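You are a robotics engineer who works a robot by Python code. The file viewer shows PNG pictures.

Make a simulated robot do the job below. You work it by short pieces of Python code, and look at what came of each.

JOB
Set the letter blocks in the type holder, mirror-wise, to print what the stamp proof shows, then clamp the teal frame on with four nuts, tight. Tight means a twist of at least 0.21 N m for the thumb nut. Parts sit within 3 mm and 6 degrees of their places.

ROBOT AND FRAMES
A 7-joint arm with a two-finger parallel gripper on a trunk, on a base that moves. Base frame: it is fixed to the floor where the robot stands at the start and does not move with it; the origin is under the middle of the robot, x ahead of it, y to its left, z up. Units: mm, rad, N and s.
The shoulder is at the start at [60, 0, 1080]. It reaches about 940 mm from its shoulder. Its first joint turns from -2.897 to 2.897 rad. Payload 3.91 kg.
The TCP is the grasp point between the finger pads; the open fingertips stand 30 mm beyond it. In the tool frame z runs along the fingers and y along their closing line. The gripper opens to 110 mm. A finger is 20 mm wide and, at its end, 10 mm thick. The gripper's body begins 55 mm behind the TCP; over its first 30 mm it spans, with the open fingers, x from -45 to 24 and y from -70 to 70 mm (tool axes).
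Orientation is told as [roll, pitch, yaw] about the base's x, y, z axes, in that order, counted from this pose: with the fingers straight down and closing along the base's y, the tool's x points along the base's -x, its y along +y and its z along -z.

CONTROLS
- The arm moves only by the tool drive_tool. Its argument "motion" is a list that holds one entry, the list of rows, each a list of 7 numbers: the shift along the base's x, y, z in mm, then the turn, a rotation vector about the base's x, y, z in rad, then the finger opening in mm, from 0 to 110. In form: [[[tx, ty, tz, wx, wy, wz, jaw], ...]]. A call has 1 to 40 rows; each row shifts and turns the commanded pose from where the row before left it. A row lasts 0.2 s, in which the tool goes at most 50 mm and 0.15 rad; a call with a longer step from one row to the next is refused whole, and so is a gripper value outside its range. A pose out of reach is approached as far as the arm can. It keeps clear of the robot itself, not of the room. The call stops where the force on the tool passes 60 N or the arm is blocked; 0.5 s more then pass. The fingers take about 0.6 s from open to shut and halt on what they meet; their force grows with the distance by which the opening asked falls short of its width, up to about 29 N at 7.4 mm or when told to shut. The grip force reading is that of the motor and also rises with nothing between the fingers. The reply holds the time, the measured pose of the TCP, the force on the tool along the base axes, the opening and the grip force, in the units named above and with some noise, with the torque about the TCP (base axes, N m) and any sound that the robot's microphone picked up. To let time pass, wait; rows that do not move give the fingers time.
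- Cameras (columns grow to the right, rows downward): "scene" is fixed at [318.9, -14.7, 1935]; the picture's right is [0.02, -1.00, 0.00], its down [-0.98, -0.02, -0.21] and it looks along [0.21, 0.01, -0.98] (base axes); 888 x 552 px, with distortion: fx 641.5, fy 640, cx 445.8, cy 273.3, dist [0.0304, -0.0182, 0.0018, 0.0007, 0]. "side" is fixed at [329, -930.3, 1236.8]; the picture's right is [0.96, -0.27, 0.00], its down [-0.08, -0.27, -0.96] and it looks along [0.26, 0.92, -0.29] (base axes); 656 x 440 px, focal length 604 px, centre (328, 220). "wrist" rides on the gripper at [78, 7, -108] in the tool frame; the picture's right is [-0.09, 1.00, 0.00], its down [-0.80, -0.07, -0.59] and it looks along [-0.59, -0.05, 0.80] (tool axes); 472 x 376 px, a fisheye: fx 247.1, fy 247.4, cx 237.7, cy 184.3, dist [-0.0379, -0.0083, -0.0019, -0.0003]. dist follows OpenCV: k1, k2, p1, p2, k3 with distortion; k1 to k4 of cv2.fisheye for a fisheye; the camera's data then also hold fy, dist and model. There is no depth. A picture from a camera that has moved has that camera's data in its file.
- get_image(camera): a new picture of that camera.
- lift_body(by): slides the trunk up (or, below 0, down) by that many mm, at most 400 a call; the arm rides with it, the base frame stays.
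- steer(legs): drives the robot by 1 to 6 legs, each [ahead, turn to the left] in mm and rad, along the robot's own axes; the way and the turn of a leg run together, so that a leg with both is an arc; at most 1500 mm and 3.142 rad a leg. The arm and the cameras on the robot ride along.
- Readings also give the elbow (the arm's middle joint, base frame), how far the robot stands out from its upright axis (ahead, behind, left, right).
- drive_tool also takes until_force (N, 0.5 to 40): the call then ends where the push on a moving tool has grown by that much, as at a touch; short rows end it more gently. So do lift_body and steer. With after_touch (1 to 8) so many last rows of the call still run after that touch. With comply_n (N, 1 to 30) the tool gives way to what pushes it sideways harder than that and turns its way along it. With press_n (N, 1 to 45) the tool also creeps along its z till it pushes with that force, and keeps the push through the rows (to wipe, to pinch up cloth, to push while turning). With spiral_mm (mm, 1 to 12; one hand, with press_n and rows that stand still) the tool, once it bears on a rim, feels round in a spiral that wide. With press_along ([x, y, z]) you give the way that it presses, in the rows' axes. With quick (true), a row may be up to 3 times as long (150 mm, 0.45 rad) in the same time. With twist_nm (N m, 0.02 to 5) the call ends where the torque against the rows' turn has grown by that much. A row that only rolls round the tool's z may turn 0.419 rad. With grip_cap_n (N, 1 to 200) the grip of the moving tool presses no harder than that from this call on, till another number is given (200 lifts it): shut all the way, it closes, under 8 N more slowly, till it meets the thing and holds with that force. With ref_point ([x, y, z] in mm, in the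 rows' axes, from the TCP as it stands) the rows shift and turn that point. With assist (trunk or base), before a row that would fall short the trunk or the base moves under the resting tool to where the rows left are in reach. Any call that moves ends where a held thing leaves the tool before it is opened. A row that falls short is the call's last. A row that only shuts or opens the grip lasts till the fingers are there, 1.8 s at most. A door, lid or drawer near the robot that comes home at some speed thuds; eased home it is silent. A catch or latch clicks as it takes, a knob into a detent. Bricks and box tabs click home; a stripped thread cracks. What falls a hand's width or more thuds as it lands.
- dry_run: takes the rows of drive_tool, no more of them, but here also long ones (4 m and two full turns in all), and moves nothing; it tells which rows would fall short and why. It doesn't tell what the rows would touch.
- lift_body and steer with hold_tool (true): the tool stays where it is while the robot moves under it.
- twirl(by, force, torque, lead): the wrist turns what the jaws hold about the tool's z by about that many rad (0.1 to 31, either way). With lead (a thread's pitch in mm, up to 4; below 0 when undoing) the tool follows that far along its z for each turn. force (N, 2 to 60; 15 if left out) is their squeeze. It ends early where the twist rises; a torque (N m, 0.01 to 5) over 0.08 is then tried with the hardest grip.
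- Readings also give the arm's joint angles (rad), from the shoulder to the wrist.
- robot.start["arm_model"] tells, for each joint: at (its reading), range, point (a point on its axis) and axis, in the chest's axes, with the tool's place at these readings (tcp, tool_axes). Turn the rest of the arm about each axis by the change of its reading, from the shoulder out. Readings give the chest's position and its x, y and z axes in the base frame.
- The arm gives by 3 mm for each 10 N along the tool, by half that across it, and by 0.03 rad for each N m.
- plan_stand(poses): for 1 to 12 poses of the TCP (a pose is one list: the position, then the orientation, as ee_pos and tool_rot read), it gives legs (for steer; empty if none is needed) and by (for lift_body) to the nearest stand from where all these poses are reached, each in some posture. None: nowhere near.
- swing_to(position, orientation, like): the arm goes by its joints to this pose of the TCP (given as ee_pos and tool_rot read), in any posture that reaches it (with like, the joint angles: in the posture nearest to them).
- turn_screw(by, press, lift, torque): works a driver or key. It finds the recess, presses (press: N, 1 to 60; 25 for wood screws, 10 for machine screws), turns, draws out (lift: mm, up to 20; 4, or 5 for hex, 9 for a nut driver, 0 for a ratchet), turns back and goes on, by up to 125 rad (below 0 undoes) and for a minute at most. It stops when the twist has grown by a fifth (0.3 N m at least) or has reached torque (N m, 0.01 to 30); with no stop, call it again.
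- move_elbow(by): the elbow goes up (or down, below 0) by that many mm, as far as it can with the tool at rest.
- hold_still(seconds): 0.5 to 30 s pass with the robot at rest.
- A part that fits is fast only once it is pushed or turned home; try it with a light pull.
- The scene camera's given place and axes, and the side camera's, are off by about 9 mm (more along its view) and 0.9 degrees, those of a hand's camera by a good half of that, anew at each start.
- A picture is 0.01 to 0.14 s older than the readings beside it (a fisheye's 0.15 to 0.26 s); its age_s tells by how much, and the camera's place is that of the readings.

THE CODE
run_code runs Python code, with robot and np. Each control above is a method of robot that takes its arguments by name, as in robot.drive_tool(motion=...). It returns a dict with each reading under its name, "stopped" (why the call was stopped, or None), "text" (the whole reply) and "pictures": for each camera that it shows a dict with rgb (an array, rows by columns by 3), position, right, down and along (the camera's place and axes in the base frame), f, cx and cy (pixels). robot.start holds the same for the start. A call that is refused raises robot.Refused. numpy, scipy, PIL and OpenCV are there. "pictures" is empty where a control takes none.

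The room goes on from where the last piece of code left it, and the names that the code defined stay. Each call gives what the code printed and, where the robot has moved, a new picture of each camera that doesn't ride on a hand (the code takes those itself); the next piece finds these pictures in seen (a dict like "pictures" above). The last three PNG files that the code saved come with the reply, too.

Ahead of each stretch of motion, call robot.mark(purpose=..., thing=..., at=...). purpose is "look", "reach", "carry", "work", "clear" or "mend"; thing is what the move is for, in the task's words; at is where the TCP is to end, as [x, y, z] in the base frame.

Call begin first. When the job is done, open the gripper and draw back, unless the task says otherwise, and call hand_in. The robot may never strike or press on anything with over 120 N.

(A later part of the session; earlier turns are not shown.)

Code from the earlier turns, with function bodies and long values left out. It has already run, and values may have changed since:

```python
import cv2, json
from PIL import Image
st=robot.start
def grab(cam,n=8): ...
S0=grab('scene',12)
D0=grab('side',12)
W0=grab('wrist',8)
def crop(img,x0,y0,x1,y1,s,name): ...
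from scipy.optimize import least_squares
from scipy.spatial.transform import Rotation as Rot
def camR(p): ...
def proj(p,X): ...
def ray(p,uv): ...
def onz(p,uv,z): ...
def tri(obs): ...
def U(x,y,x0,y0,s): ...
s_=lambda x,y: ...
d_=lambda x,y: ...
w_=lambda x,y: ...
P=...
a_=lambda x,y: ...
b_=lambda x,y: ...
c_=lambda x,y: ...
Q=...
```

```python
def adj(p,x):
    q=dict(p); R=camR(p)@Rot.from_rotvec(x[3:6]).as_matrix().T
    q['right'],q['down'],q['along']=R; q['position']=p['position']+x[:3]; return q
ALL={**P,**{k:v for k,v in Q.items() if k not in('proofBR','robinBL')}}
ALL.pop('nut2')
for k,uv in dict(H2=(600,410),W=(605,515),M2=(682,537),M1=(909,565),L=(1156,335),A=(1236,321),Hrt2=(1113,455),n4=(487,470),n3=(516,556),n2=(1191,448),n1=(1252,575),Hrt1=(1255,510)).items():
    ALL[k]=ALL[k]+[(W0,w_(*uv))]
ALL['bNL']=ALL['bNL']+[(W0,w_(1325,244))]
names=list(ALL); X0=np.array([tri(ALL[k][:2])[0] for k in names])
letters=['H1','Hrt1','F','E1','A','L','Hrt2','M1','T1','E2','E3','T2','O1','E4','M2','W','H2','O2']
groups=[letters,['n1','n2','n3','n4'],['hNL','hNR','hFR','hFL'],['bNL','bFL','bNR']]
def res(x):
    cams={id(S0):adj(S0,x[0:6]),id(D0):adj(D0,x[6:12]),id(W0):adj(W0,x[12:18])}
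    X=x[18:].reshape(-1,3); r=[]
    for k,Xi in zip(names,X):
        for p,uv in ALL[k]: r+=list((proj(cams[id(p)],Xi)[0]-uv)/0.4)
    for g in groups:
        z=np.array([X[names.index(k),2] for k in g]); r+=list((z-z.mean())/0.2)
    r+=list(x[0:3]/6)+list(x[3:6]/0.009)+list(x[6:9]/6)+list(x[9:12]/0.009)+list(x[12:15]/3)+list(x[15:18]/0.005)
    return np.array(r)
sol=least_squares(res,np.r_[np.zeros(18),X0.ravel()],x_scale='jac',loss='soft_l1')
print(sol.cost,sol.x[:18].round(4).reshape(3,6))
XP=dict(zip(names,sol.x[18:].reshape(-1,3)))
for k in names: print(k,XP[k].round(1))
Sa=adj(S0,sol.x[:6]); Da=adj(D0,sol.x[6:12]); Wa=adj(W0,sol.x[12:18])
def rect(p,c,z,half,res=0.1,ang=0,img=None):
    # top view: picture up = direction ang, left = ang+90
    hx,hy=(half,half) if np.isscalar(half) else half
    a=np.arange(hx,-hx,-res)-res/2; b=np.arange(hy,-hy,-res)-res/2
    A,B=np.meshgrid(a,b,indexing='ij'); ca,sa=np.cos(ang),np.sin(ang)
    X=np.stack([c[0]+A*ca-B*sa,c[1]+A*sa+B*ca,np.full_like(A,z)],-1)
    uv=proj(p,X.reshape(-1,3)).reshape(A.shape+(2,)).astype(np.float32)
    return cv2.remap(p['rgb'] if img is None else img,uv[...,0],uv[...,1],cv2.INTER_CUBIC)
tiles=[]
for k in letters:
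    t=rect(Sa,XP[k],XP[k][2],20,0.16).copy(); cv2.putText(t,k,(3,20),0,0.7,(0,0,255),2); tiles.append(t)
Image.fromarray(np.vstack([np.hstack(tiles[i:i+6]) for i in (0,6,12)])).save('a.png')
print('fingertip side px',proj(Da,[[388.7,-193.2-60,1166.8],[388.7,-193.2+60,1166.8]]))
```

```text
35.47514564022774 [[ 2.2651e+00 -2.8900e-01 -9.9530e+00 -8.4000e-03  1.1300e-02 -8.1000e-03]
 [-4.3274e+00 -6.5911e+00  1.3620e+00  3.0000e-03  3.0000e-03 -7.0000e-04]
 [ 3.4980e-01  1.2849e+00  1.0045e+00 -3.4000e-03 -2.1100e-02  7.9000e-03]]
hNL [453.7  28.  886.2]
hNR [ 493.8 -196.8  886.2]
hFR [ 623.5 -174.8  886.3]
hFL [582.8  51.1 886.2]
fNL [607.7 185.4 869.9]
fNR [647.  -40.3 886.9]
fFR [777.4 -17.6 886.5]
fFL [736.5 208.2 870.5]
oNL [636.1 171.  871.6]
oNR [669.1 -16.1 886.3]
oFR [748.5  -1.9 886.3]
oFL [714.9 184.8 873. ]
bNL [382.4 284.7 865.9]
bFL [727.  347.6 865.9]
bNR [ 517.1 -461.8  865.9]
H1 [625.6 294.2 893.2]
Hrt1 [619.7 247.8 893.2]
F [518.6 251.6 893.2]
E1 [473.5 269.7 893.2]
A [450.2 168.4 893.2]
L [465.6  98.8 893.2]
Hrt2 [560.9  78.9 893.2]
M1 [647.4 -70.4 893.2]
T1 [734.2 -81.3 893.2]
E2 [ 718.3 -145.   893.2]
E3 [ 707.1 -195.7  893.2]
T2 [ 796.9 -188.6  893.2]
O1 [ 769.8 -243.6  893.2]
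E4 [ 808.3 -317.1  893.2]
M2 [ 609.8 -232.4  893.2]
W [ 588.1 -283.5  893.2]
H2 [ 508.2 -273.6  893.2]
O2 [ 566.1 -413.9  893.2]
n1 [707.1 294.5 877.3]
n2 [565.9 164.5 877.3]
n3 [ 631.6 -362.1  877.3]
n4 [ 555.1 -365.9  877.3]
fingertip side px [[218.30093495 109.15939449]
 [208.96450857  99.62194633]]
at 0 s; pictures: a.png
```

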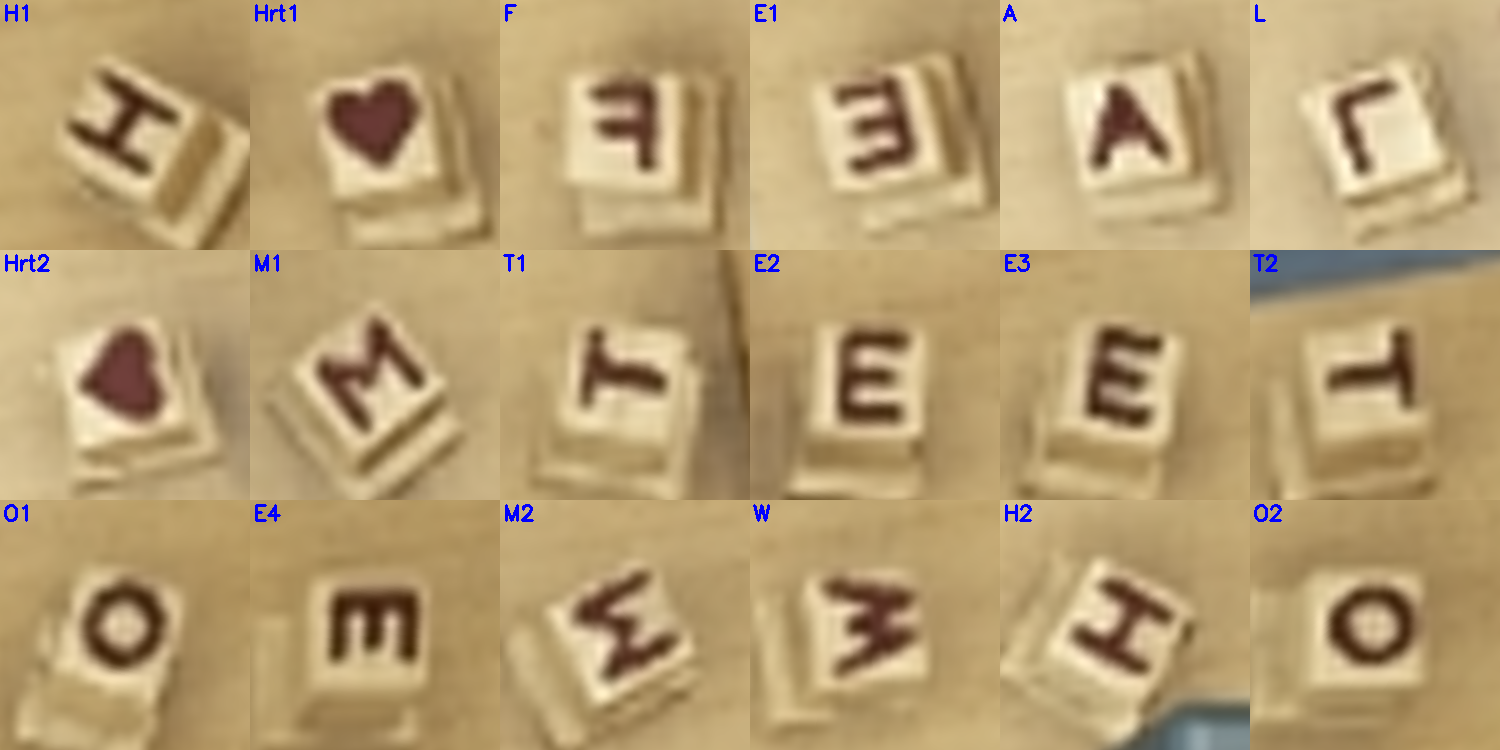

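```python
d2r=np.pi/180
UP=dict(H1=60,Hrt1=8,E1=13,Hrt2=-78,M1=37,T1=78,E2=177,E3=170,T2=-85,O1=-17,E4=90,M2=115,W=97,H2=60,O2=90)
poses=[[808,-317,905,0,0,0],[808,-317,990,0,0,0],[797,-189,905,0,0,5*d2r],[770,-244,905,0,0,-107*d2r],[707,294,895,0,0,0.17],[707,294,990,0,0,0.17],[473,270,905,0,0,-77*d2r],[566,-414,905,0,0,0],[508,-274,905,0,0,-0.5],[495,-70,920,0,0,-80*d2r],[495,-70,920,0,0,100*d2r],[480,10,915,0,0,0]]
r=robot.plan_stand(poses=poses); print(r['text'])
# table edges and robot front
print('table near edge',onz(Sa,[[226,377],[740,293]],850).round())
print('grey table edge',onz(Sa,[[222,377],[238,550]],850).round())
print('trunk front',tri([(Sa,(516,507)),(Da,(52,296))]),tri([(Sa,(283,511)),(Da,(79,226))]))
print('base front',tri([(Sa,(516,434)),(Wa,w_(695,38))]),tri([(Sa,(351,434)),(Wa,w_(990,35))]))
print('legs',onz(Wa,[w_(563,243),w_(1012,146)],0).round())
for z in (200,300,400,500): print('shelf',z,onz(Wa,[w_(572,295),w_(1032,200)],z).round())
print('card top',tri([(Sa,(135,0)),(Da,(396,107))]), 'card BL',tri([(Sa,(205,157)),(Da,(347,208))]))
```

```text
legs: [[0.0, -0.464], [167.7, 0.0], [0.0, 0.464]]
by: 0.0
table near edge [[ 361.  339.  850.]
 [ 517. -520.  850.]]
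grey table edge [[361. 345. 850.]
 [ 96. 296. 850.]]
trunk front (array([ 172.47144627, -130.03013193,  917.3699527 ]), [array([0.2, 1.7]), array([ 1.9, -0. ])]) (array([165.07694431, 216.38905109, 912.74108519]), [array([-0. , -0.9]), array([-0.8, -0. ])])
base front (array([ 250.42191534, -209.76006415,  229.18171935]), [array([0.1, 0.4]), array([0.1, 0.2])]) (array([240.75896966, 211.70755467, 231.94205127]), [array([0.1, 1.7]), array([0.1, 0.9])])
legs [[ 590. -484.    0.]
 [ 435.  336.    0.]]
shelf 200 [[ 634. -437.  200.]
 [ 504.  293.  200.]]
shelf 300 [[ 605. -414.  300.]
 [ 486.  250.  300.]]
shelf 400 [[ 576. -391.  400.]
 [ 469.  207.  400.]]
shelf 500 [[ 547. -369.  500.]
 [ 451.  163.  500.]]
card top (array([ 881.64495111,  435.84819105, 1088.8037744 ]), [array([-0.9,  4.2]), array([ 2.3, -1.1])]) card BL (array([744.32970816, 407.26997845, 852.26768534]), [array([ 0. , -0.3]), array([-0.2,  0.1])])
at 0 s; pictures: scene, side
```

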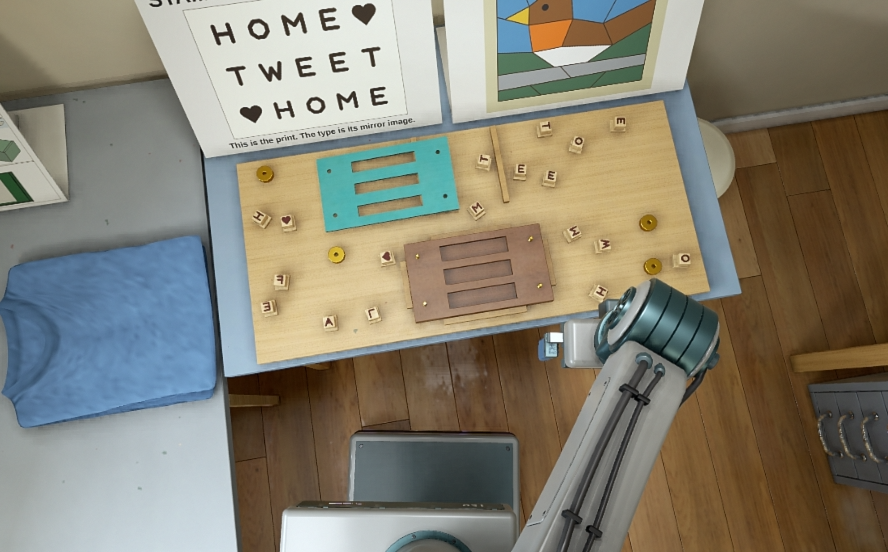

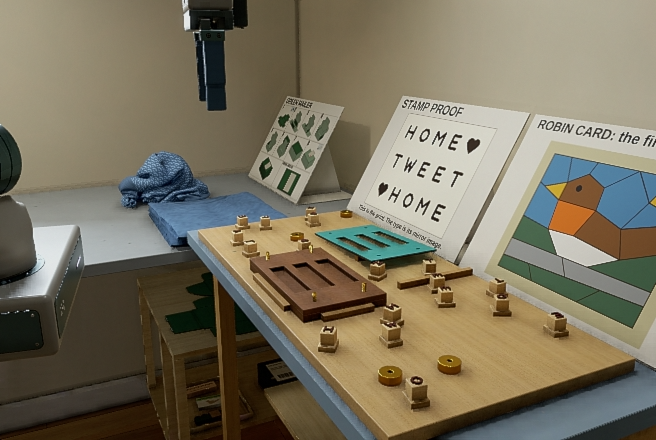

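```python
am=st['arm_model']; q0=np.array(am['at']); PT=np.array(am['point']); AX=np.array(am['axis']); RG=np.array(am['range'])
R0=np.diag([-1.,1,-1])
def Rtool(rpy): return Rot.from_euler('xyz',rpy).as_matrix()@R0
def fk(q):
    R=np.eye(3); t=np.zeros(3)
    for i in range(7):
        Ri=Rot.from_rotvec(AX[i]/np.linalg.norm(AX[i])*(q[i]-q0[i])).as_matrix()
        ti=PT[i]-Ri@PT[i]; t=R@ti+t; R=R@Ri
    return R@np.array(am['tcp'])+t, R@np.array(am['tool_axes']).T
def ik(pos,rpy,chest):
    tgt=np.array(pos)-chest; Rt=Rtool(rpy)
    q1=-np.arctan2(tgt[1],tgt[0]-60)
    qi=np.array([q1,0.5,0,1.6,0,1.0,np.clip(-q1-rpy[2],-2.9,2.9)])
    def f(q):
        p,R=fk(q); return np.r_[p-tgt,300*Rot.from_matrix(R@Rt.T).as_rotvec(),5*q[2]]
    s=least_squares(f,qi,bounds=(RG[:,0],RG[:,1])); return s.x,np.linalg.norm(s.fun[:6])
for p in poses:
    q,e=ik(p[:3],p[3:],np.array([157,0,1080.])); print(np.round(p,2),q.round(2),round(e,1))
# tool -> camera
def cam_in_tool(p,pos,rpy):
    Rt=Rtool(rpy); return Rt.T@(p['position']-np.array(pos)), camR(p)@Rt
print(cam_in_tool(W0,st['ee_pos'],st['tool_rot']))
for i in range(3):
    r=robot.get_image(camera='wrist'); print({k:v for k,v in r.items() if k!='pictures'}, r['pictures']['wrist']['position'],r['pictures']['wrist']['along'])
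```

```text
[ 808 -317  905    0    0    0] [ 0.49  1.03  0.    1.04 -0.    1.07 -0.49] 0.0
[ 808 -317  990    0    0    0] [ 0.49  0.93  0.    0.98 -0.    1.23 -0.49] 0.0
[ 7.97e+02 -1.89e+02  9.05e+02  0.00e+00  0.00e+00  9.00e-02] [ 0.31  0.86  0.    1.38 -0.    0.9  -0.4 ] 0.0
[ 770.   -244.    905.      0.      0.     -1.87] [ 0.42  0.85  0.    1.41 -0.    0.88  1.45] 0.0
[7.07e+02 2.94e+02 8.95e+02 0.00e+00 0.00e+00 1.70e-01] [-0.54  0.79 -0.    1.56 -0.    0.79  0.37] 0.0
[7.07e+02 2.94e+02 9.90e+02 0.00e+00 0.00e+00 1.70e-01] [-0.54  0.65  0.    1.51 -0.    0.98  0.37] 0.0
[473.   270.   905.     0.     0.    -1.34] [-0.81  0.42 -0.    2.28 -0.    0.44  2.16] 0.0
[ 566 -414  905    0    0    0] [ 0.87  0.71 -0.    1.69 -0.    0.74 -0.87] 0.0
[ 5.08e+02 -2.74e+02  9.05e+02  0.00e+00  0.00e+00 -5.00e-01] [ 0.76  0.46 -0.    2.2  -0.    0.48 -0.26] 0.0
[495.  -70.  920.    0.    0.   -1.4] [ 0.25  0.24 -0.    2.54 -0.    0.36  1.15] 0.0
[495.   -70.   920.     0.     0.     1.75] [ 0.25  0.24 -0.    2.54 -0.    0.36 -1.99] 0.0
[480  10 915   0   0   0] [-0.05  0.24 -0.02  2.57  0.01  0.36  0.03] 12.5
(array([  78.30806088,    6.19197512, -108.02799195]), array([[-8.76011562e-02,  9.96200614e-01,  1.16199024e-04],
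       [-8.01907099e-01, -7.03932672e-02, -5.93232107e-01],
       [-5.91005305e-01, -5.19949643e-02,  8.05061795e-01]]))
{'stopped': None, 'text': 'taken', 'taken': ''} [ 310.5 -186.9 1304.9] [ 0.5902 -0.0528 -0.8056]
{'stopped': None, 'text': 'taken', 'taken': ''} [ 310.5 -186.9 1304.9] [ 0.5902 -0.0528 -0.8056]
{'stopped': None, 'text': 'taken', 'taken': ''} [ 310.5 -186.9 1304.9] [ 0.5902 -0.0528 -0.8056]
at 0 s; pictures: none, as the robot has not moved
```

```python
np.set_printoptions(suppress=True,linewidth=160)
for dx in (105,115,125):
    print(dx)
    for p in [poses[0],[808,-317,970,0,0,0],[495,-70,920,0,0,-1.4],[487,-40,920,0,0,-1.4],[480,10,915,0,0,0]]:
        q,e=ik(p[:3],p[3:],np.array([dx+2,0,1080.])); print('  ',np.round(p,2),q.round(2),round(e,1))
```

```text
105
   [ 808 -317  905    0    0    0] [ 0.46  1.22  0.    0.65 -0.    1.27 -0.46] 0.0
   [ 808 -317  970    0    0    0] [ 0.46  1.16  0.    0.58 -0.    1.4  -0.46] 0.0
   [495.  -70.  920.    0.    0.   -1.4] [ 0.21  0.32 -0.    2.39 -0.    0.42  1.19] 0.0
   [487.  -40.  920.    0.    0.   -1.4] [ 0.12  0.3  -0.    2.43 -0.    0.41  1.28] 0.0
   [480  10 915   0   0   0] [-0.03  0.3  -0.    2.46 -0.    0.38  0.03] 0.0
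115
   [ 808 -317  905    0    0    0] [ 0.47  1.17  0.    0.75 -0.    1.22 -0.47] 0.0
   [ 808 -317  970    0    0    0] [ 0.47  1.11  0.    0.69 -0.    1.34 -0.47] 0.0
   [495.  -70.  920.    0.    0.   -1.4] [ 0.22  0.31 -0.    2.42 -0.    0.41  1.18] 0.0
   [487.  -40.  920.    0.    0.   -1.4] [ 0.13  0.29 -0.    2.46 -0.    0.39  1.27] 0.0
   [480  10 915   0   0   0] [-0.03  0.29 -0.    2.49 -0.    0.36  0.03] 0.0
125
   [ 808 -317  905    0    0    0] [ 0.47  1.13  0.    0.84 -0.    1.18 -0.47] 0.0
   [ 808 -317  970    0    0    0] [ 0.47  1.06  0.    0.78 -0.    1.3  -0.47] 0.0
   [495.  -70.  920.    0.    0.   -1.4] [ 0.22  0.29 -0.    2.45 -0.    0.4   1.18] 0.0
   [487.  -40.  920.    0.    0.   -1.4] [ 0.13  0.27 -0.    2.49 -0.    0.38  1.27] 0.0
   [480  10 915   0   0   0] [-0.03  0.27 -0.    2.52 -0.    0.35  0.03] 0.0
at 0 s; pictures: none, as the robot has not moved
```

```python
LOG=[]; VIEWS=[('start',W0,st)]
last=st
def show(r):
    print({k:r.get(k) for k in('stopped','clock','ee_pos','tool_rot','contact_force','ft_torque','finger_gap','grip_force')})
    if r.get('stopped'): print(r['text'])
robot.mark(purpose='reach',thing='heart letter block',at=[561,79,906])
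r=robot.steer(legs=[[118,0]]); last=r; print(r['text'])
W1=grab('wrist',4); VIEWS.append(('driven',W1,r)); print(cam_in_tool(W1,r['ee_pos'],r['tool_rot']))
def path_rows(p0,R0_,j0,pts,Rend,jend,vmax=40,wmax=0.14,rot_span=(0,1),jaw_span=(0,1),round_r=25,nmin=2):
    # polyline with rounded corners, eased at both ends; the turn and the jaw run on the way
    P=[np.array(p0,float)]+[np.array(p,float) for p in pts]; C=[P[0]]
    for i in range(1,len(P)-1):
        a,b,c=P[i-1],P[i],P[i+1]; la,lc=np.linalg.norm(b-a),np.linalg.norm(c-b)
        ra=min(round_r,la/2); rc=min(round_r,lc/2); s=b+(a-b)/max(la,1e-9)*ra; e=b+(c-b)/max(lc,1e-9)*rc
        for t in np.linspace(0,1,9): C.append((1-t)**2*s+2*t*(1-t)*b+t*t*e)
    C.append(P[-1]); C=np.array(C); L=np.r_[0,np.cumsum(np.linalg.norm(np.diff(C,axis=0),axis=1))]
    rv=Rend if np.ndim(Rend)==1 else Rot.from_matrix(Rend@R0_.T).as_rotvec()
    for n in range(nmin,41):
        w=np.minimum(1,np.minimum(np.arange(n)+1,n-np.arange(n))/2.5); s=np.r_[0,np.cumsum(w)]/w.sum()
        X=np.stack([np.interp(s*L[-1],L,C[:,k]) for k in range(3)],1)
        fr=np.clip((s-rot_span[0])/(rot_span[1]-rot_span[0]),0,1); fj=np.clip((s-jaw_span[0])/(jaw_span[1]-jaw_span[0]),0,1)
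        if np.linalg.norm(np.diff(X,axis=0),axis=1).max()<=vmax and np.diff(fr).max()*np.linalg.norm(rv)<=wmax: break
    else: raise ValueError('too long')
    return [list(map(float,np.r_[X[i+1]-X[i],rv*(fr[i+1]-fr[i]),j0+(jend-j0)*fj[i+1]])) for i in range(n)]
JAW=110
def go(pts,rpy,jaw=None,kw={},frm=None,**k):
    global last,JAW
    jaw=JAW if jaw is None else jaw
    p0,r0=(last['ee_pos'],last['tool_rot']) if frm is None else frm
    rows=path_rows(p0,Rtool(r0),JAW,pts,Rtool(rpy),jaw,**k)
    r=robot.drive_tool(motion=[rows],**kw); last=r; JAW=jaw; LOG.append((pts[-1],rpy,r['ee_pos'],r['tool_rot'])); show(r); return r
def look(name,n=4):
    p=grab('wrist',n); VIEWS.append((name,p,last)); return p
r=go([[545,-70,1060]],[0,0,0.10],70)
W2=look('over holder'); print(cam_in_tool(W2,r['ee_pos'],r['tool_rot'])); print(r['text'])
crop(W2['rgb'],0,0,472,260,3,'a.png')
```

```text
clock: 1.5
ee_pos: [507.3, -194.6, 1195.0]
tool_rot: [-0.001, 0.001, 0.002]
contact_force: [-0.3, -0.2, -0.4]
ft_torque: [0.0, 0.05, -0.01]
finger_gap: 109.9
grip_force: 0.1
joint angles: [0.492, -0.009, -0.04, 1.855, -0.002, 1.295, -0.532]
elbow: [207.8, -20.2, 1460.4]
trunk travel left (down, up): [-525.0, 85.0]
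robot x, y, heading: [115.5, 0.6, -0.002]
stands out: [443.0, 250.0, 258.0, 264.0]
chest position: [118.2, -0.6, 1079.8]
chest axes: [[1.0, 0.0, -0.0005], [0.0, 1.0, 0.0], [0.0005, 0.0, 1.0]]
(array([  77.295307  ,    6.74556033, -108.82955909]), array([[-0.08839458,  0.99612682,  0.00111548],
       [-0.80246949, -0.07059873, -0.59243246],
       [-0.59009883, -0.05327316,  0.80556398]]))
{'stopped': None, 'clock': 3.3, 'ee_pos': [545.1, -67.5, 1062.9], 'tool_rot': [-0.002, 0.003, 0.101], 'contact_force': [0.7, -0.1, 0.6], 'ft_torque': [0.01, 0.01, 0.02], 'finger_gap': 69.8, 'grip_force': 0.0}
(array([  78.7827036 ,    6.12860583, -107.37660734]), array([[-0.08968036,  0.99593469, -0.0004609 ],
       [-0.80123164, -0.07241729, -0.59396272],
       [-0.59162485, -0.05287768,  0.80453611]]))
clock: 3.3
ee_pos: [545.1, -67.5, 1062.9]
tool_rot: [-0.002, 0.003, 0.101]
contact_force: [0.7, -0.1, 0.6]
ft_torque: [0.01, 0.01, 0.02]
finger_gap: 69.8
grip_force: 0.0
joint angles: [0.3, 0.101, 0.124, 2.14, -0.017, 0.906, -0.267]
elbow: [251.6, -16.2, 1454.7]
joints allow a turn about the tool's z of: [3.316, -2.793]
trunk travel left (down, up): [-525.0, 85.0]
robot x, y, heading: [115.6, 0.6, -0.002]
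stands out: [478.0, 250.0, 258.0, 258.0]
chest position: [117.8, -0.6, 1079.8]
chest axes: [[1.0, 0.0, 0.0], [0.0, 1.0, 0.0], [0.0, 0.0, 1.0]]
at 3 s; pictures: scene, side, a.png
```

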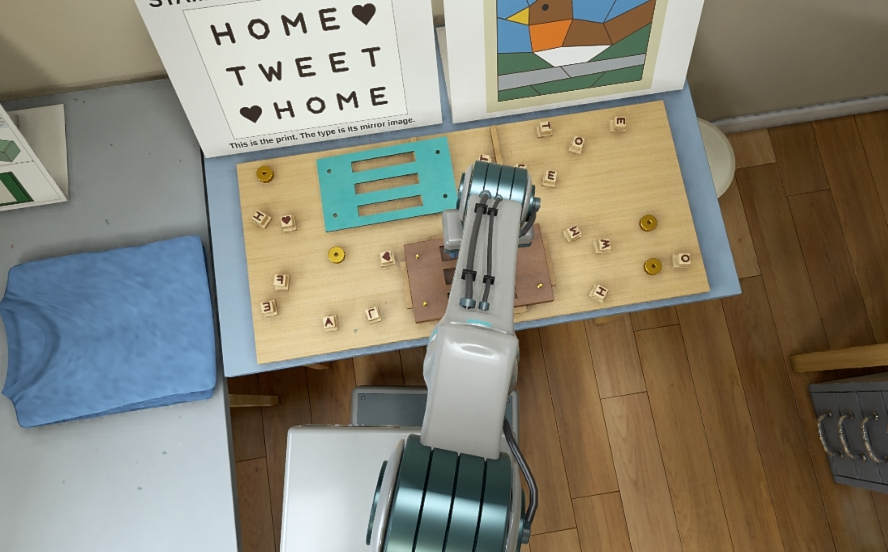

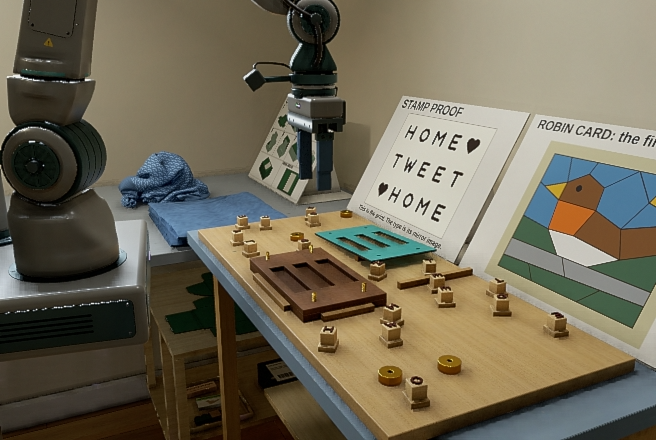

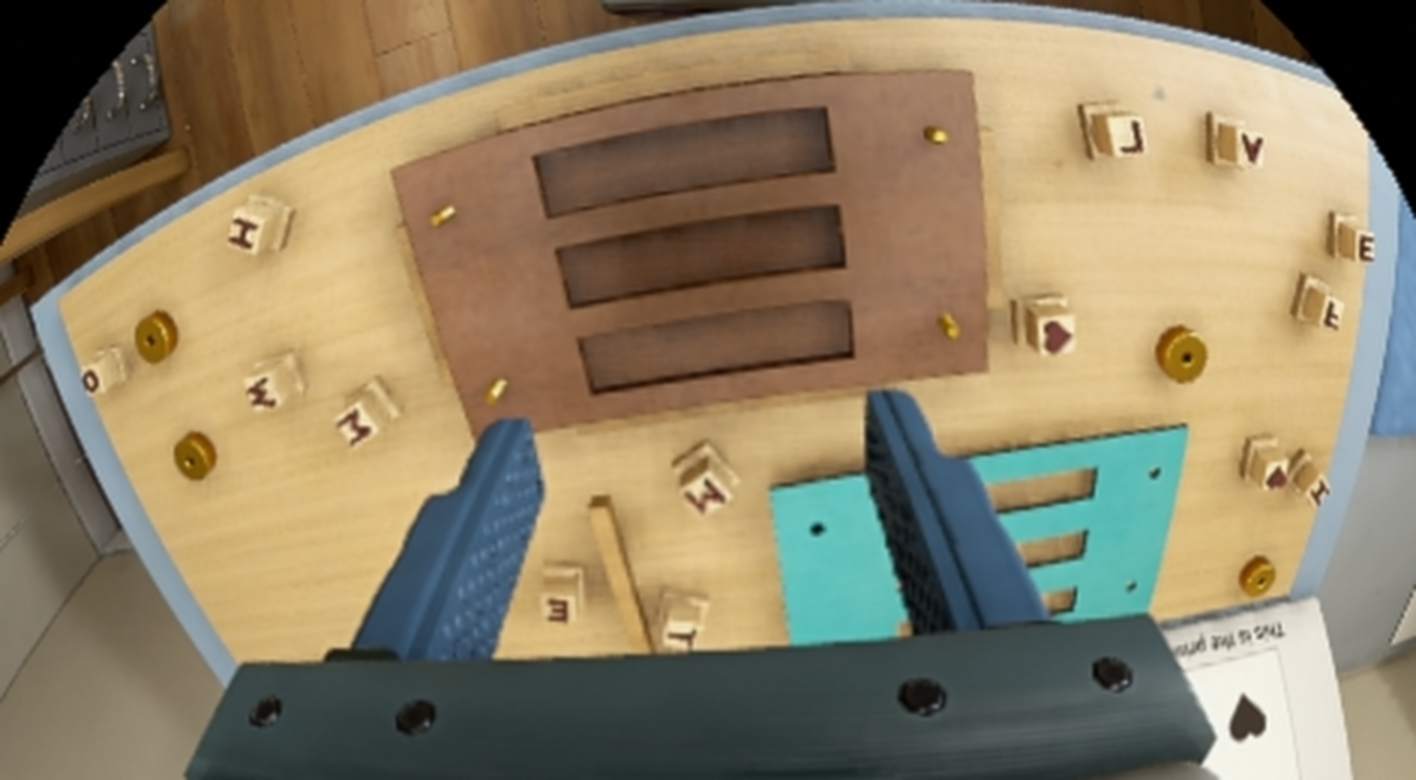

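```python
r=go([[558,60,1000],[561,79,960]],[0,0,12*d2r],40)
W3=look('above Hrt2'); print(cam_in_tool(W3,r['ee_pos'],r['tool_rot'])); print(W3['position'],W3['right'],W3['along'])
r=robot.hold_still(seconds=0.5); show(r); last=r
W3=look('above Hrt2 b'); print(cam_in_tool(W3,r['ee_pos'],r['tool_rot'])); print(W3['position'],W3['right'],W3['along'])
crop(W3['rgb'],0,0,472,260,3,'a.png')
```

```text
{'stopped': None, 'clock': 5.5, 'ee_pos': [560.7, 77.8, 958.7], 'tool_rot': [0.002, 0.002, 0.206], 'contact_force': [-0.4, 0.8, -0.5], 'ft_torque': [0.0, -0.01, 0.03], 'finger_gap': 40.5, 'grip_force': 0.0}
(array([  79.58202488,    7.60580745, -107.72605539]), array([[-0.08799935,  0.99605911,  0.00121612],
       [-0.79979319, -0.06995026, -0.59604187],
       [-0.59372862, -0.05341752,  0.80290892]]))
[ 481.5   68.8 1066.6] [-0.1176  0.993   0.0006] [ 0.5902  0.0704 -0.8042]
{'stopped': None, 'clock': 6.0, 'ee_pos': [560.6, 77.9, 958.8], 'tool_rot': [0.002, 0.002, 0.206], 'contact_force': [0.4, 0.1, -0.1], 'ft_torque': [0.01, 0.0, 0.0], 'finger_gap': 40.5, 'grip_force': 0.1}
(array([  79.60247945,    7.50792187, -107.72621025]), array([[-0.08799915,  0.99605931,  0.00111612],
       [-0.79975208, -0.07014584, -0.59614218],
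       [-0.59384696, -0.05334008,  0.80290884]]))
[ 481.4   68.8 1066.7] [-0.1176  0.993   0.0007] [ 0.5903  0.0705 -0.8042]
at 6 s; pictures: scene, side, a.png
```

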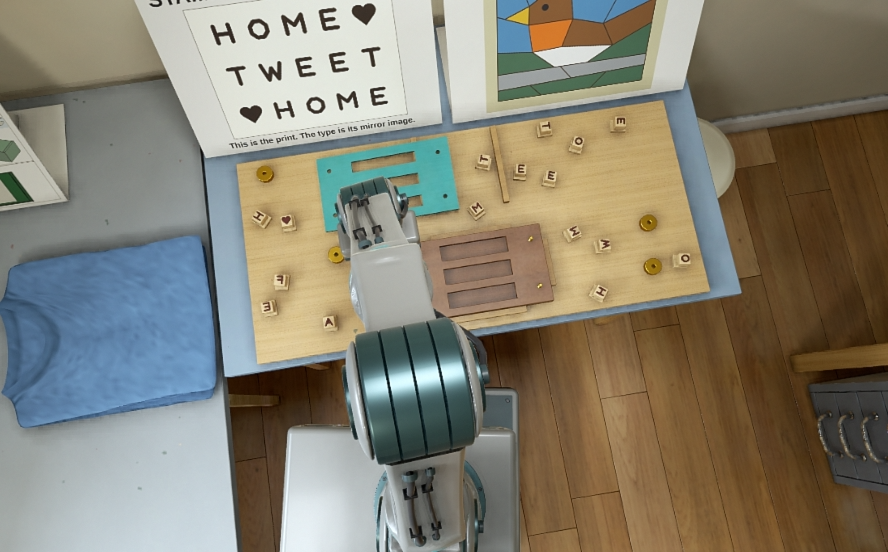

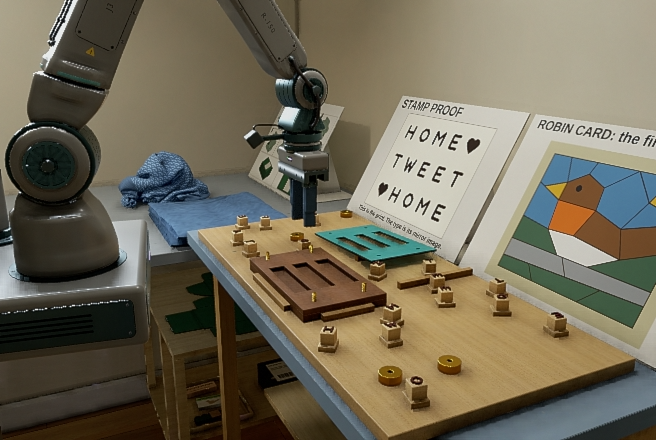

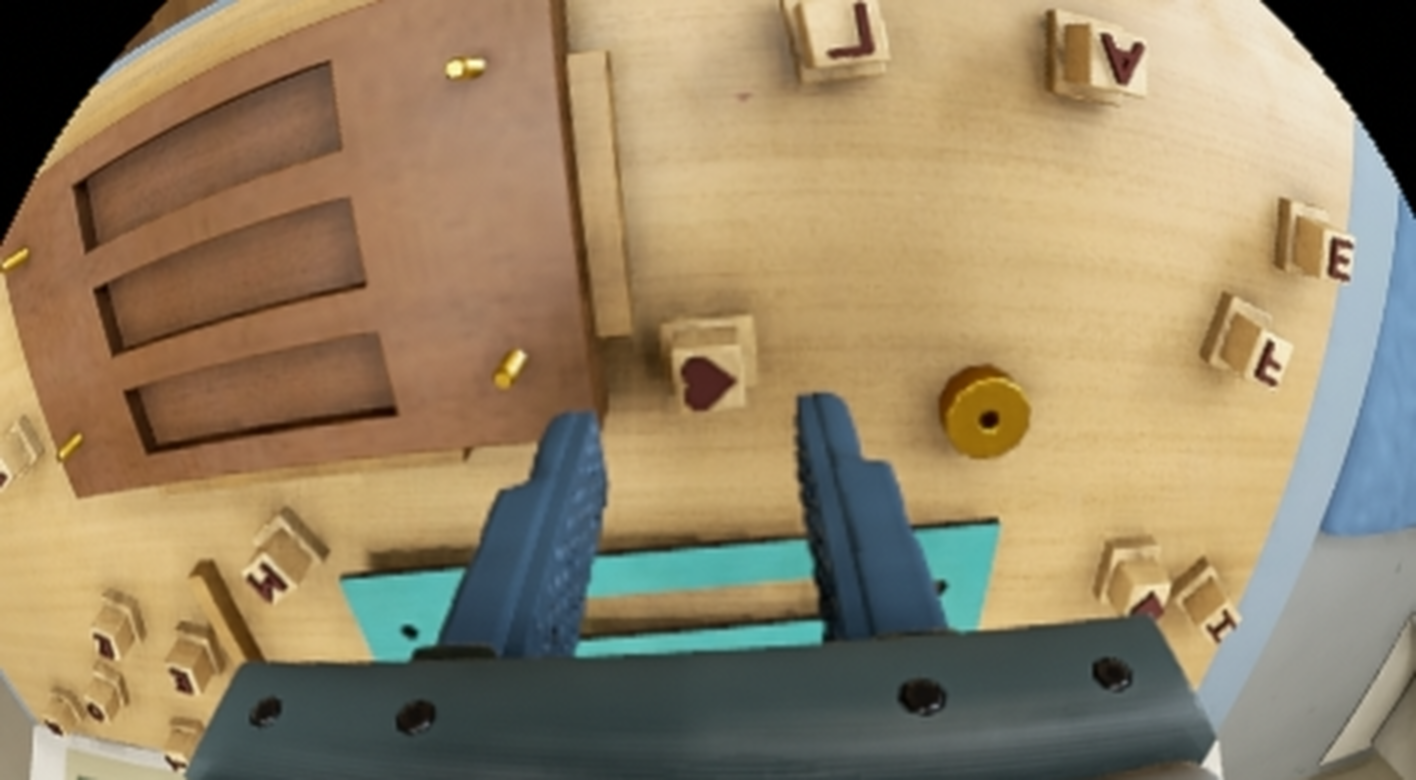

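```python
crop(W3['rgb'],160,90,320,200,9,'a.png')
crop(W1['rgb'],0,0,472,260,3,'b.png')
# nominal camera-in-tool transform from the readings
cs=[cam_in_tool(p,r['ee_pos'],r['tool_rot']) for n,p,r in VIEWS[:4]]
print(np.mean([c[0] for c in cs],0),np.mean([c[1] for c in cs],0))
print(LOG)
```

```text
[  78.49202409    6.66798718 -107.99005344] [[-0.08841886  0.99608031  0.00049672]
 [-0.80135035 -0.07083989 -0.59391729]
 [-0.5916144  -0.05289083  0.8045177 ]]
[([545, -70, 1060], [0, 0, 0.1], [545.1, -67.5, 1062.9], [-0.002, 0.003, 0.101]), ([561, 79, 960], [0, 0, 0.20943951023931956], [560.7, 77.8, 958.7], [0.002, 0.002, 0.206])]
at 6 s; pictures: a.png, b.png
```

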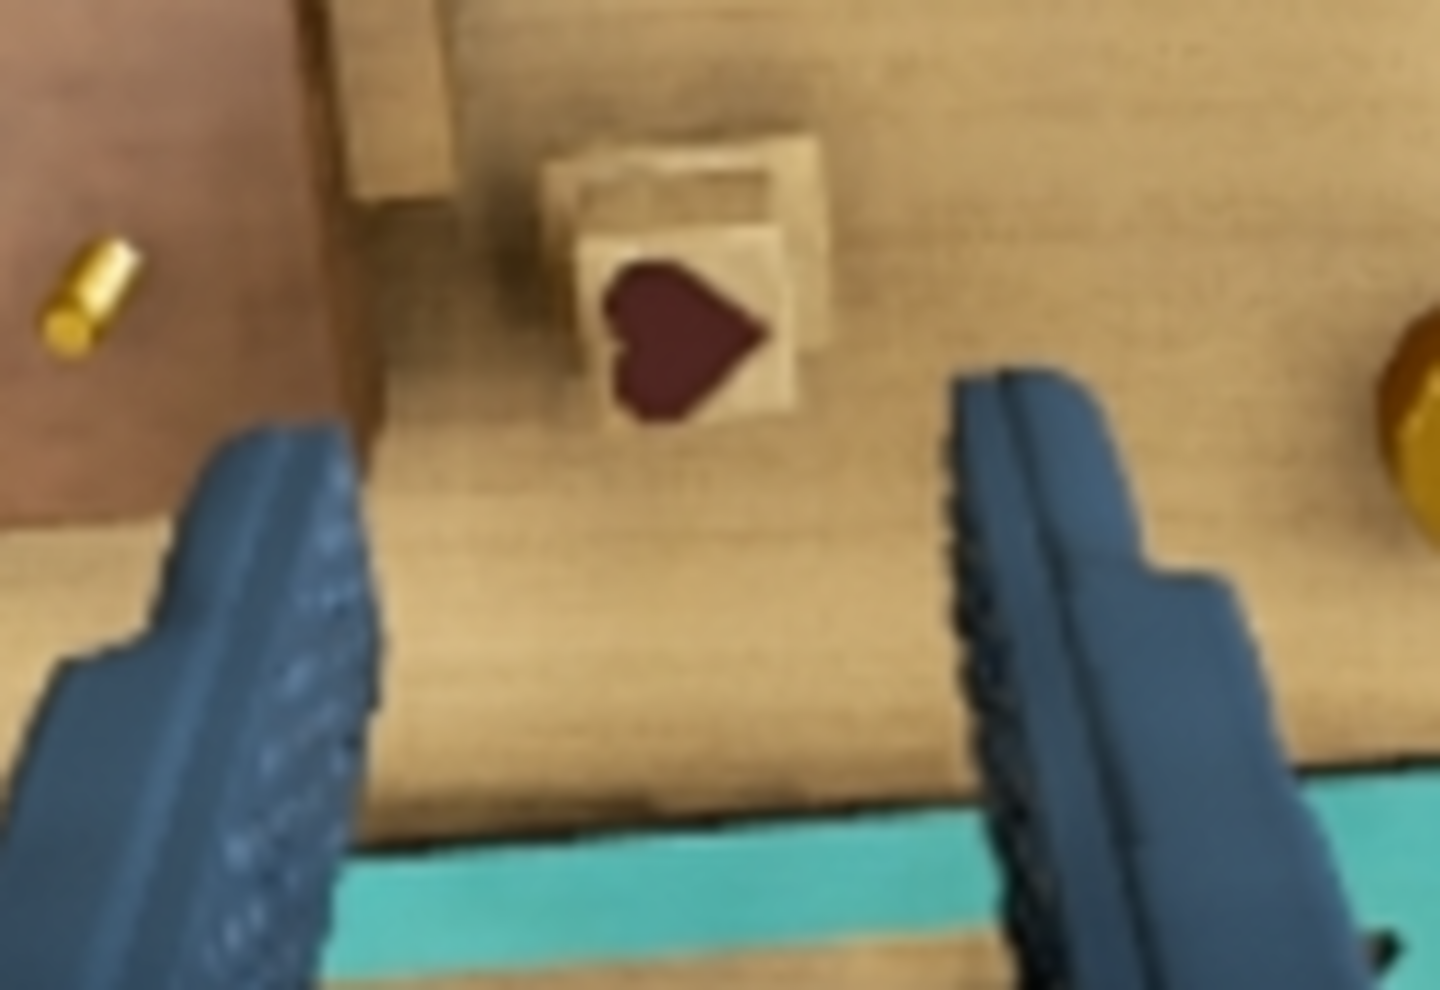

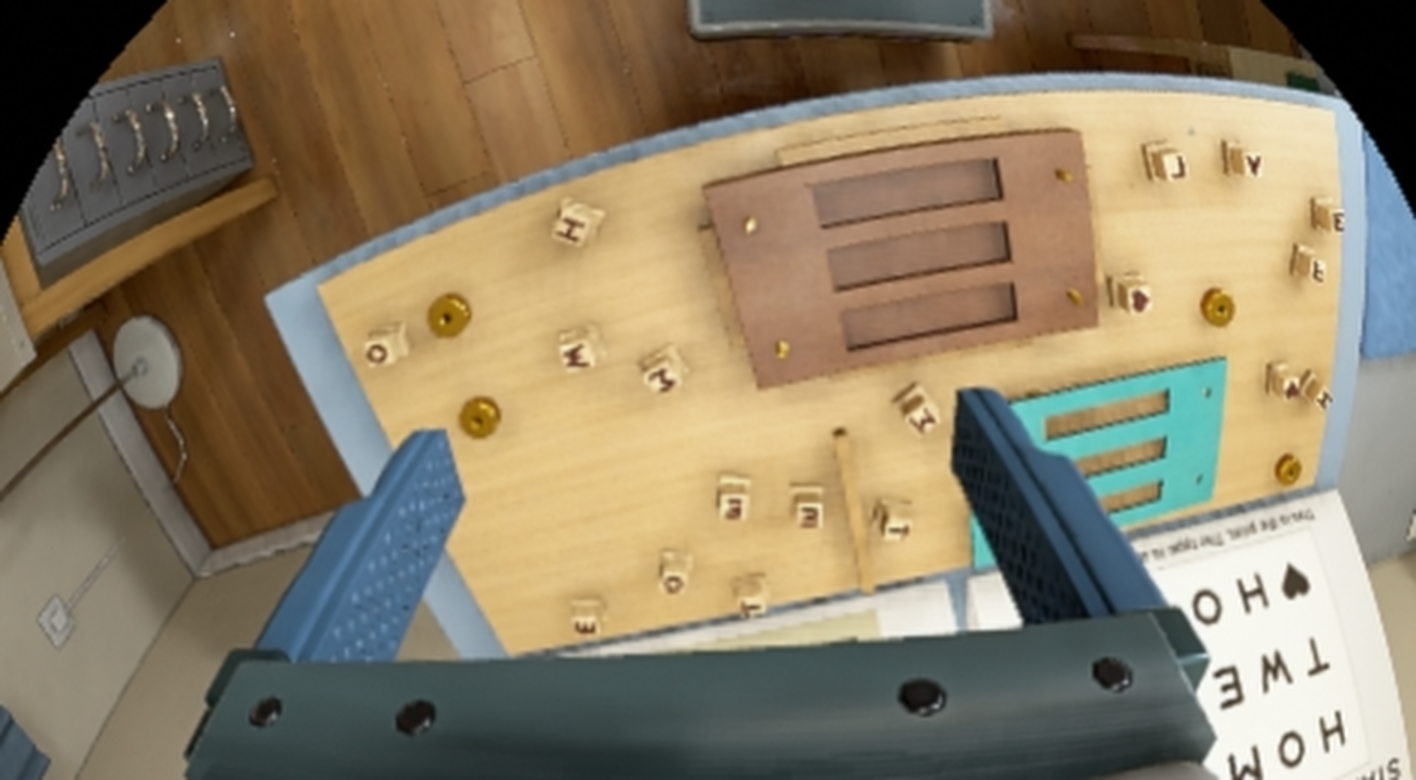

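```python
OB={k:list(v) for k,v in ALL.items()}
def add(p,d,f=w_):
    for k,uv in d.items(): OB.setdefault(k,[]).append((p,f(*uv)))
add(W1,dict(hNR=(702,187),hNL=(1081,130),hFL=(1098,325),hFR=(758,389),fNL=(1227,356),fFL=(1213,499),oNL=(1208,392),oFL=(1199,479),n1=(1291,469),n2=(1221,308),n3=(478,419),n4=(447,317),
  H2=(570,231),W=(577,356),M2=(661,379),M1=(925,418),E2=(810,515),E3=(735,507),O1=(675,580),O2=(377,352),T1=(898,528),E4=(586,625),Hrt2=(1140,299),L=(1176,168),A=(1254,165),E1=(1339,221),F=(1318,271),Hrt1=(1293,386),H1=(1325,399),bNR=(317,288),bNL=(1335,110),
  p3NR=(811,184),p3NL=(998,158),p3FL=(1003,198),p3FR=(822,228),p2NL=(1008,222),p2FL=(1011,261),p2FR=(835,293),p1NL=(1015,282),p1FL=(1017,319),p1FR=(848,352)))
add(W2,dict(p3NR=(534,156),p3NL=(826,106),p3FL=(835,171),p3FR=(550,218),p2NR=(557,249),p2NL=(838,204),p2FL=(845,267),p2FR=(572,309),p1NR=(579,338),p1NL=(850,299),p1FL=(855,357),p1FR=(592,394),
  hNR=(391,169),hNL=(973,70),hFL=(988,372),fNR=(770,488),fNL=(1188,424),oNR=(817,528),oNL=(1154,472),oFL=(1131,586),n2=(1187,357),n1=(1263,577),n4=(151,340),n3=(191,459),
  H2=(242,234),W=(262,393),M2=(355,428),M1=(706,497),E2=(558,610),Hrt2=(1057,336),L=(1132,136),A=(1252,149),E1=(1367,247),F=(1332,315),Hrt1=(1276,476),H1=(1320,493),O2=(90,382),bNR=(59,299)))
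add(W3,dict(p3NR=(73,185),p3NL=(331,60),p3FL=(342,150),p3FR=(87,254),p2NR=(94,290),p2NL=(351,197),p2FL=(367,286),p2FR=(114,355),p1NR=(124,391),p1NL=(379,333),p1FL=(398,413),p1FR=(148,455),hFR=(78,498),
  fNR=(341,577),fNL=(999,519),oNR=(410,632),n2=(989,419),Hrt2=(705,383),L=(851,30),A=(1122,59),E1=(1340,259),F=(1269,365),M1=(266,583),H1=(1222,627)))
add(S0,dict(p1FL=(697,632),p1FR=(1030,580),p1NR=(1043,657),p1NL=(709,707),p2FL=(717,746),p2FR=(1052,695),p2NR=(1065,772),p2NL=(730,825),p3FL=(737,866),p3FR=(1074,810),p3NR=(1088,889),p3NL=(750,944)),s_)
CT=np.array([78.4,6.7,-108.0]); u_,_,vt=np.linalg.svd(np.mean([c[1] for c in cs],0)); CR=u_@vt
def toolpose(p):
    Rt=camR(p).T@CR; u,_,v=np.linalg.svd(Rt); Rt=u@v
    return p['position']-Rt@CT,Rt
def wadj(p,x):
    t,Rt=toolpose(p); q=dict(p); R=CR@Rot.from_rotvec(x[3:6]).as_matrix().T@Rt.T
    q['right'],q['down'],q['along']=R; q['position']=t+Rt@(CT+x[:3]); return q
def wtool(x):
    q=dict(W0); q['right'],q['down'],q['along']=CR@Rot.from_rotvec(x[3:6]).as_matrix().T; q['position']=CT+x[:3]; return q
z9=lambda x,y:U(x,y,160,90,9)
FING=[([10,-20.1,30],z9(342,424)),([10,20.1,30],z9(952,378)),([-10,-20.1,30],z9(384,632)),([10,-35,30],w_(528,418)),([10,35,30],w_(867,391)),([-10,-35,30],w_(545,486)),([-10,35,30],w_(863,461)),([10,-55,30],w_(445,429)),([10,55,30],w_(958,390)),([-10,-55,30],w_(466,497)),([-10,55,30],w_(950,463))]
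def solve(fw=1/0.5):
    global names
    names=[k for k in OB if len(OB[k])>1]; X0=np.array([tri(OB[k])[0] for k in names]); ix={k:i for i,k in enumerate(names)}
    gs=[letters,['n1','n2','n3','n4'],[k for k in names if k[0] in 'hp'],['bNL','bFL','bNR']]
    byc={}
    for k in names:
        for p,uv in OB[k]:
            e=byc.setdefault(id(p),[p,[],[]]); e[1].append(ix[k]); e[2].append(uv)
    def res(x):
        X=x[18:].reshape(-1,3); r=[]
        for p,i,uv in byc.values():
            q=adj(S0,x[:6]) if p is S0 else adj(D0,x[6:12]) if p is D0 else wadj(p,x[12:18])
            r.append(((proj(q,X[i])-uv)/0.4).ravel())
        for g in gs:
            z=X[[ix[k] for k in g],2]; r.append((z-z.mean())/0.15)
        r.append(((proj(wtool(x[12:18]),[f[0] for f in FING])-[f[1] for f in FING])*fw).ravel())
        r+=[x[0:3]/8,x[3:6]/0.012,x[6:9]/8,x[9:12]/0.012,x[12:15]/4,x[15:18]/0.01]
        return np.concatenate(r)
    s=least_squares(res,np.r_[np.zeros(18),X0.ravel()],x_scale='jac',loss='soft_l1')
    x=s.x; X=x[18:].reshape(-1,3)
    print('cost',s.cost,len(s.fun)); print(x[:18].reshape(3,6).round(4))
    for p,i,uv in byc.values():
        q=adj(S0,x[:6]) if p is S0 else adj(D0,x[6:12]) if p is D0 else wadj(p,x[12:18])
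        e=proj(q,X[i])-uv; print(' view',len(i),e.mean(0).round(2),e.std(0).round(2))
    print('fingers',(proj(wtool(x[12:18]),[f[0] for f in FING])-[f[1] for f in FING]).round(1).tolist())
    return x,dict(zip(names,X))
x,XP=solve(0.01); print({k:XP[k].round(1).tolist() for k in('Hrt2','hNL','bNL')})
x,XP=solve()
for k in names: print(k,XP[k].round(1))
```

```text
cost 155.73335108292312 499
[[  5.0168  -2.3403 -12.8097  -0.0097   0.0201  -0.0058]
 [ -6.627   -1.8919  -0.8031   0.0044   0.0032   0.0031]
 [  7.6066  -0.1434  -1.417    0.0033  -0.0216  -0.0078]]
 view 49 [0.   0.01] [0.22 0.24]
 view 36 [-0.   -0.01] [0.3  0.24]
 view 21 [-0.15  0.36] [0.43 0.52]
 view 41 [ 0.46 -0.19] [0.36 0.47]
 view 38 [-0.71  0.05] [0.34 0.21]
 view 24 [ 0.21 -0.04] [0.2  0.23]
fingers [[9.0, 11.2], [3.4, 12.0], [8.7, 13.2], [8.9, 10.8], [2.8, 12.4], [8.8, 12.8], [3.1, 14.6], [8.7, 10.0], [1.6, 11.7], [8.7, 11.1], [1.5, 12.4]]
{'Hrt2': [552.2, 74.9, 895.6], 'hNL': [445.8, 25.1, 888.9], 'bNL': [374.7, 279.9, 868.6]}
cost 196.75016574916307 499
[[ 14.224   -3.0996 -12.1183  -0.005    0.0201  -0.0026]
 [  4.6374  -0.9526  -3.5884   0.0044   0.0031   0.0052]
 [ -3.0261   2.2421   1.4672   0.0007  -0.021   -0.011 ]]
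 view 49 [0.01 0.01] [0.24 0.25]
 view 36 [-0.   -0.01] [0.3  0.23]
 view 21 [-0.18  0.23] [0.41 0.55]
 view 41 [ 0.55 -0.16] [0.39 0.5 ]
 view 38 [-0.69  0.07] [0.37 0.21]
 view 24 [ 0.15 -0.05] [0.19 0.24]
fingers [[1.4, -0.9], [-1.2, -0.6], [1.5, 3.0], [0.4, -0.9], [-0.6, -0.1], [0.8, 2.8], [-0.0, 4.1], [-0.6, -1.2], [-0.2, -0.6], [-0.2, 1.5], [-0.1, 2.1]]
hNL [455.6  29.8 884.8]
hNR [ 497.2 -194.8  884.8]
hFR [ 626.3 -172.1  884.8]
hFL [584.8  53.4 884.8]
fNL [607.9 187.1 868. ]
fNR [648.5 -37.7 885.4]
fFR [778.2 -14.4 885. ]
fFL [736.6 210.5 869.5]
oNL [637.  173.  870.7]
oNR [670.4 -13.8 885.4]
oFR [749.5   1.1 884.8]
oFL [715.2 187.1 871.9]
bNL [383.5 286.  864.4]
bFL [726.5 349.6 864.4]
bNR [ 521.6 -458.4  864.4]
H1 [626.9 296.6 891.6]
Hrt1 [620.  249.7 891.6]
F [519.9 252.9 891.6]
E1 [474.6 270.9 891.6]
A [451.9 169.2 891.6]
L [467.3 100.4 891.6]
Hrt2 [562.4  80.1 891.6]
M1 [649.6 -67.5 891.6]
T1 [735.2 -78.6 891.6]
E2 [ 719.9 -141.6  891.6]
E3 [ 709.2 -192.4  891.6]
T2 [ 798.4 -184.4  891.6]
O1 [ 771.4 -239.7  891.6]
E4 [ 809.9 -312.7  891.6]
M2 [ 612.7 -229.4  891.6]
W [ 591.4 -280.2  891.6]
H2 [ 512.  -271.1  891.6]
O2 [ 570.3 -410.3  891.6]
n1 [706.1 296.7 875.7]
n2 [567.4 166.3 875.7]
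n3 [ 634.8 -358.3  875.7]
n4 [ 559.2 -362.7  875.7]
p3NR [ 499.  -135.5  884.8]
p3NL [478.7 -25.8 884.8]
p3FL [504.6 -21.2 884.8]
p3FR [ 525.2 -130.3  884.8]
p2NL [518.1 -18.5 884.8]
p2FL [543.9 -14.1 884.8]
p2FR [ 564.  -123.2  884.8]
p1NL [557.6 -11.1 884.8]
p1FL [582.8  -6.9 884.8]
p1FR [ 603.4 -116.4  884.8]
p2NR [ 538.3 -127.7  884.8]
p1NR [ 577.1 -120.6  884.8]
at 6 s; pictures: none, as the robot has not moved
```

```python
RD={id(p):r for n,p,r in VIEWS}
def solve2(src='cam',intr=False,free=0,fw=2,verbose=True):
    names=[k for k in OB if len(OB[k])>1]; X0=np.array([XP[k] if k in XP else tri(OB[k])[0] for k in names]); ix={k:i for i,k in enumerate(names)}
    gs=[letters,['n1','n2','n3','n4'],[k for k in names if k[0] in 'hp'],['bNL','bFL','bNR']]
    byc={}
    for k in names:
        for p,uv in OB[k]:
            e=byc.setdefault(id(p),[p,[],[]]); e[1].append(ix[k]); e[2].append(uv)
    wv=[i for i in byc if byc[i][0].get('model')=='fisheye']; N=22+6*len(wv)
    TP={i:(toolpose(byc[i][0]) if src=='cam' else (np.array(RD[i]['ee_pos']),Rtool(RD[i]['tool_rot']))) for i in wv}
    def wc(x):
        q=wtool(x[12:18]); q['f']=q['f']+x[18]; q['fy']=q['fy']+x[18]; q['cx']=q['cx']+x[19]; q['cy']=q['cy']+x[20]; q['dist']=q['dist']+np.array([x[21],0,0,0]); return q
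    def cam(x,p):
        if p is S0: return adj(S0,x[:6])
        if p is D0: return adj(D0,x[6:12])
        q=wc(x); t,Rt=TP[id(p)]; d=x[22+6*wv.index(id(p)):][:6]; t=t+d[:3]; Rt=Rot.from_rotvec(d[3:]).as_matrix()@Rt
        q['position']=t+Rt@q['position']; q['right'],q['down'],q['along']=camR(q)@Rt.T; return q
    def res(x):
        X=x[N:].reshape(-1,3); r=[]
        for p,i,uv in byc.values(): r.append(((proj(cam(x,p),X[i])-uv)/0.3).ravel())
        for g in gs:
            z=X[[ix[k] for k in g],2]; r.append((z-z.mean())/0.15)
        r.append(((proj(wc(x),[f[0] for f in FING])-[f[1] for f in FING])*fw).ravel())
        r+=[x[0:3]/8,x[3:6]/0.012,x[6:9]/8,x[9:12]/0.012,x[12:15]/4,x[15:18]/0.01,x[18:22]/np.array([3,3,3,0.01])/(1 if intr else 1e-3)]
        r.append((x[22:N].reshape(-1,6)/np.array([.6,.6,.6,.002,.002,.002])/(1 if free else 1e-2)).ravel())
        return np.concatenate(r)
    s=least_squares(res,np.r_[np.zeros(N),X0.ravel()],x_scale='jac',loss='soft_l1',max_nfev=40)
    x=s.x; X=x[N:].reshape(-1,3); XP_=dict(zip(names,X))
    print(src,intr,free,'cost',round(s.cost,1),x[12:22].round(4),XP_['Hrt2'].round(1))
    if free: print(x[22:N].reshape(-1,6).round(4))
    return x,XP_,wc(x),cam
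for src in('cam','read'):
    for intr in (False,True):
        solve2(src,intr,0)
o=solve2('cam',False,1); o=solve2('cam',True,1)
for n,p,r in VIEWS:
    t,Rt=toolpose(p); print(n,(np.array(r['ee_pos'])-t).round(2),Rot.from_matrix(Rtool(r['tool_rot'])@Rt.T).as_rotvec().round(4))
```

```text
cam False 0 cost 278.7 [-3.0326  2.2605  1.4251  0.0007 -0.0208 -0.0107 -0.0001  0.     -0.     -0.    ] [562.3  80.  891.7]
cam True 0 cost 265.2 [-4.5276  3.1027  2.9046 -0.0036 -0.0157 -0.0087 -2.7714  1.9406 -0.7898  0.0035] [562.   79.9 892.1]
read False 0 cost 323.0 [-2.7689  2.4879  1.6151  0.0012 -0.0227 -0.0091 -0.0001  0.     -0.     -0.    ] [563.   79.5 892.3]
read True 0 cost 315.4 [-3.5472  3.0523  2.5871 -0.0011 -0.0179 -0.0086 -1.6255  1.2431 -1.1531  0.0006] [562.8  79.4 892.8]
cam False 1 cost 172.2 [-2.9805  2.9748  1.6206  0.0055 -0.0221 -0.0108 -0.      0.     -0.     -0.    ] [562.6  79.7 890.8]
[[ 0.2816 -0.1112 -0.0813 -0.0006 -0.0008  0.002 ]
 [-1.1953  1.5477  0.7279  0.0006 -0.0013 -0.0005]
 [ 0.1096 -0.4368  0.2054 -0.0019  0.0012 -0.0014]
 [ 0.109  -0.0943 -1.0324  0.0008  0.0014  0.0005]]
cam True 1 cost 170.9 [-2.4101  2.7914  1.3719  0.0022 -0.0223 -0.0143  0.7828  0.8086 -0.5453 -0.0026] [562.7  79.6 891.1]
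[[ 0.2033 -0.1172 -0.0696 -0.0007 -0.0005  0.0024]
 [-1.4602  1.8725  0.7685  0.0005 -0.0012 -0.0005]
 [ 0.0987 -0.333   0.1748 -0.0018  0.0012 -0.0014]
 [ 0.2068 -0.164  -0.9931  0.0014  0.001   0.0005]]
start [-0.01  0.39  0.04] [-0.0005 -0.0008 -0.0009]
driven [-0.9   0.   -0.68] [ 0.0005 -0.0019  0.    ]
over holder [0.32 0.61 0.62] [-0.001   0.      0.0013]
above Hrt2 [ 1.05 -0.63  0.06] [ 0.0004  0.0027 -0.0004]
above Hrt2 b [ 1.04 -0.55  0.05] [ 0.0002  0.0028 -0.0004]
at 6 s; pictures: none, as the robot has not moved
```

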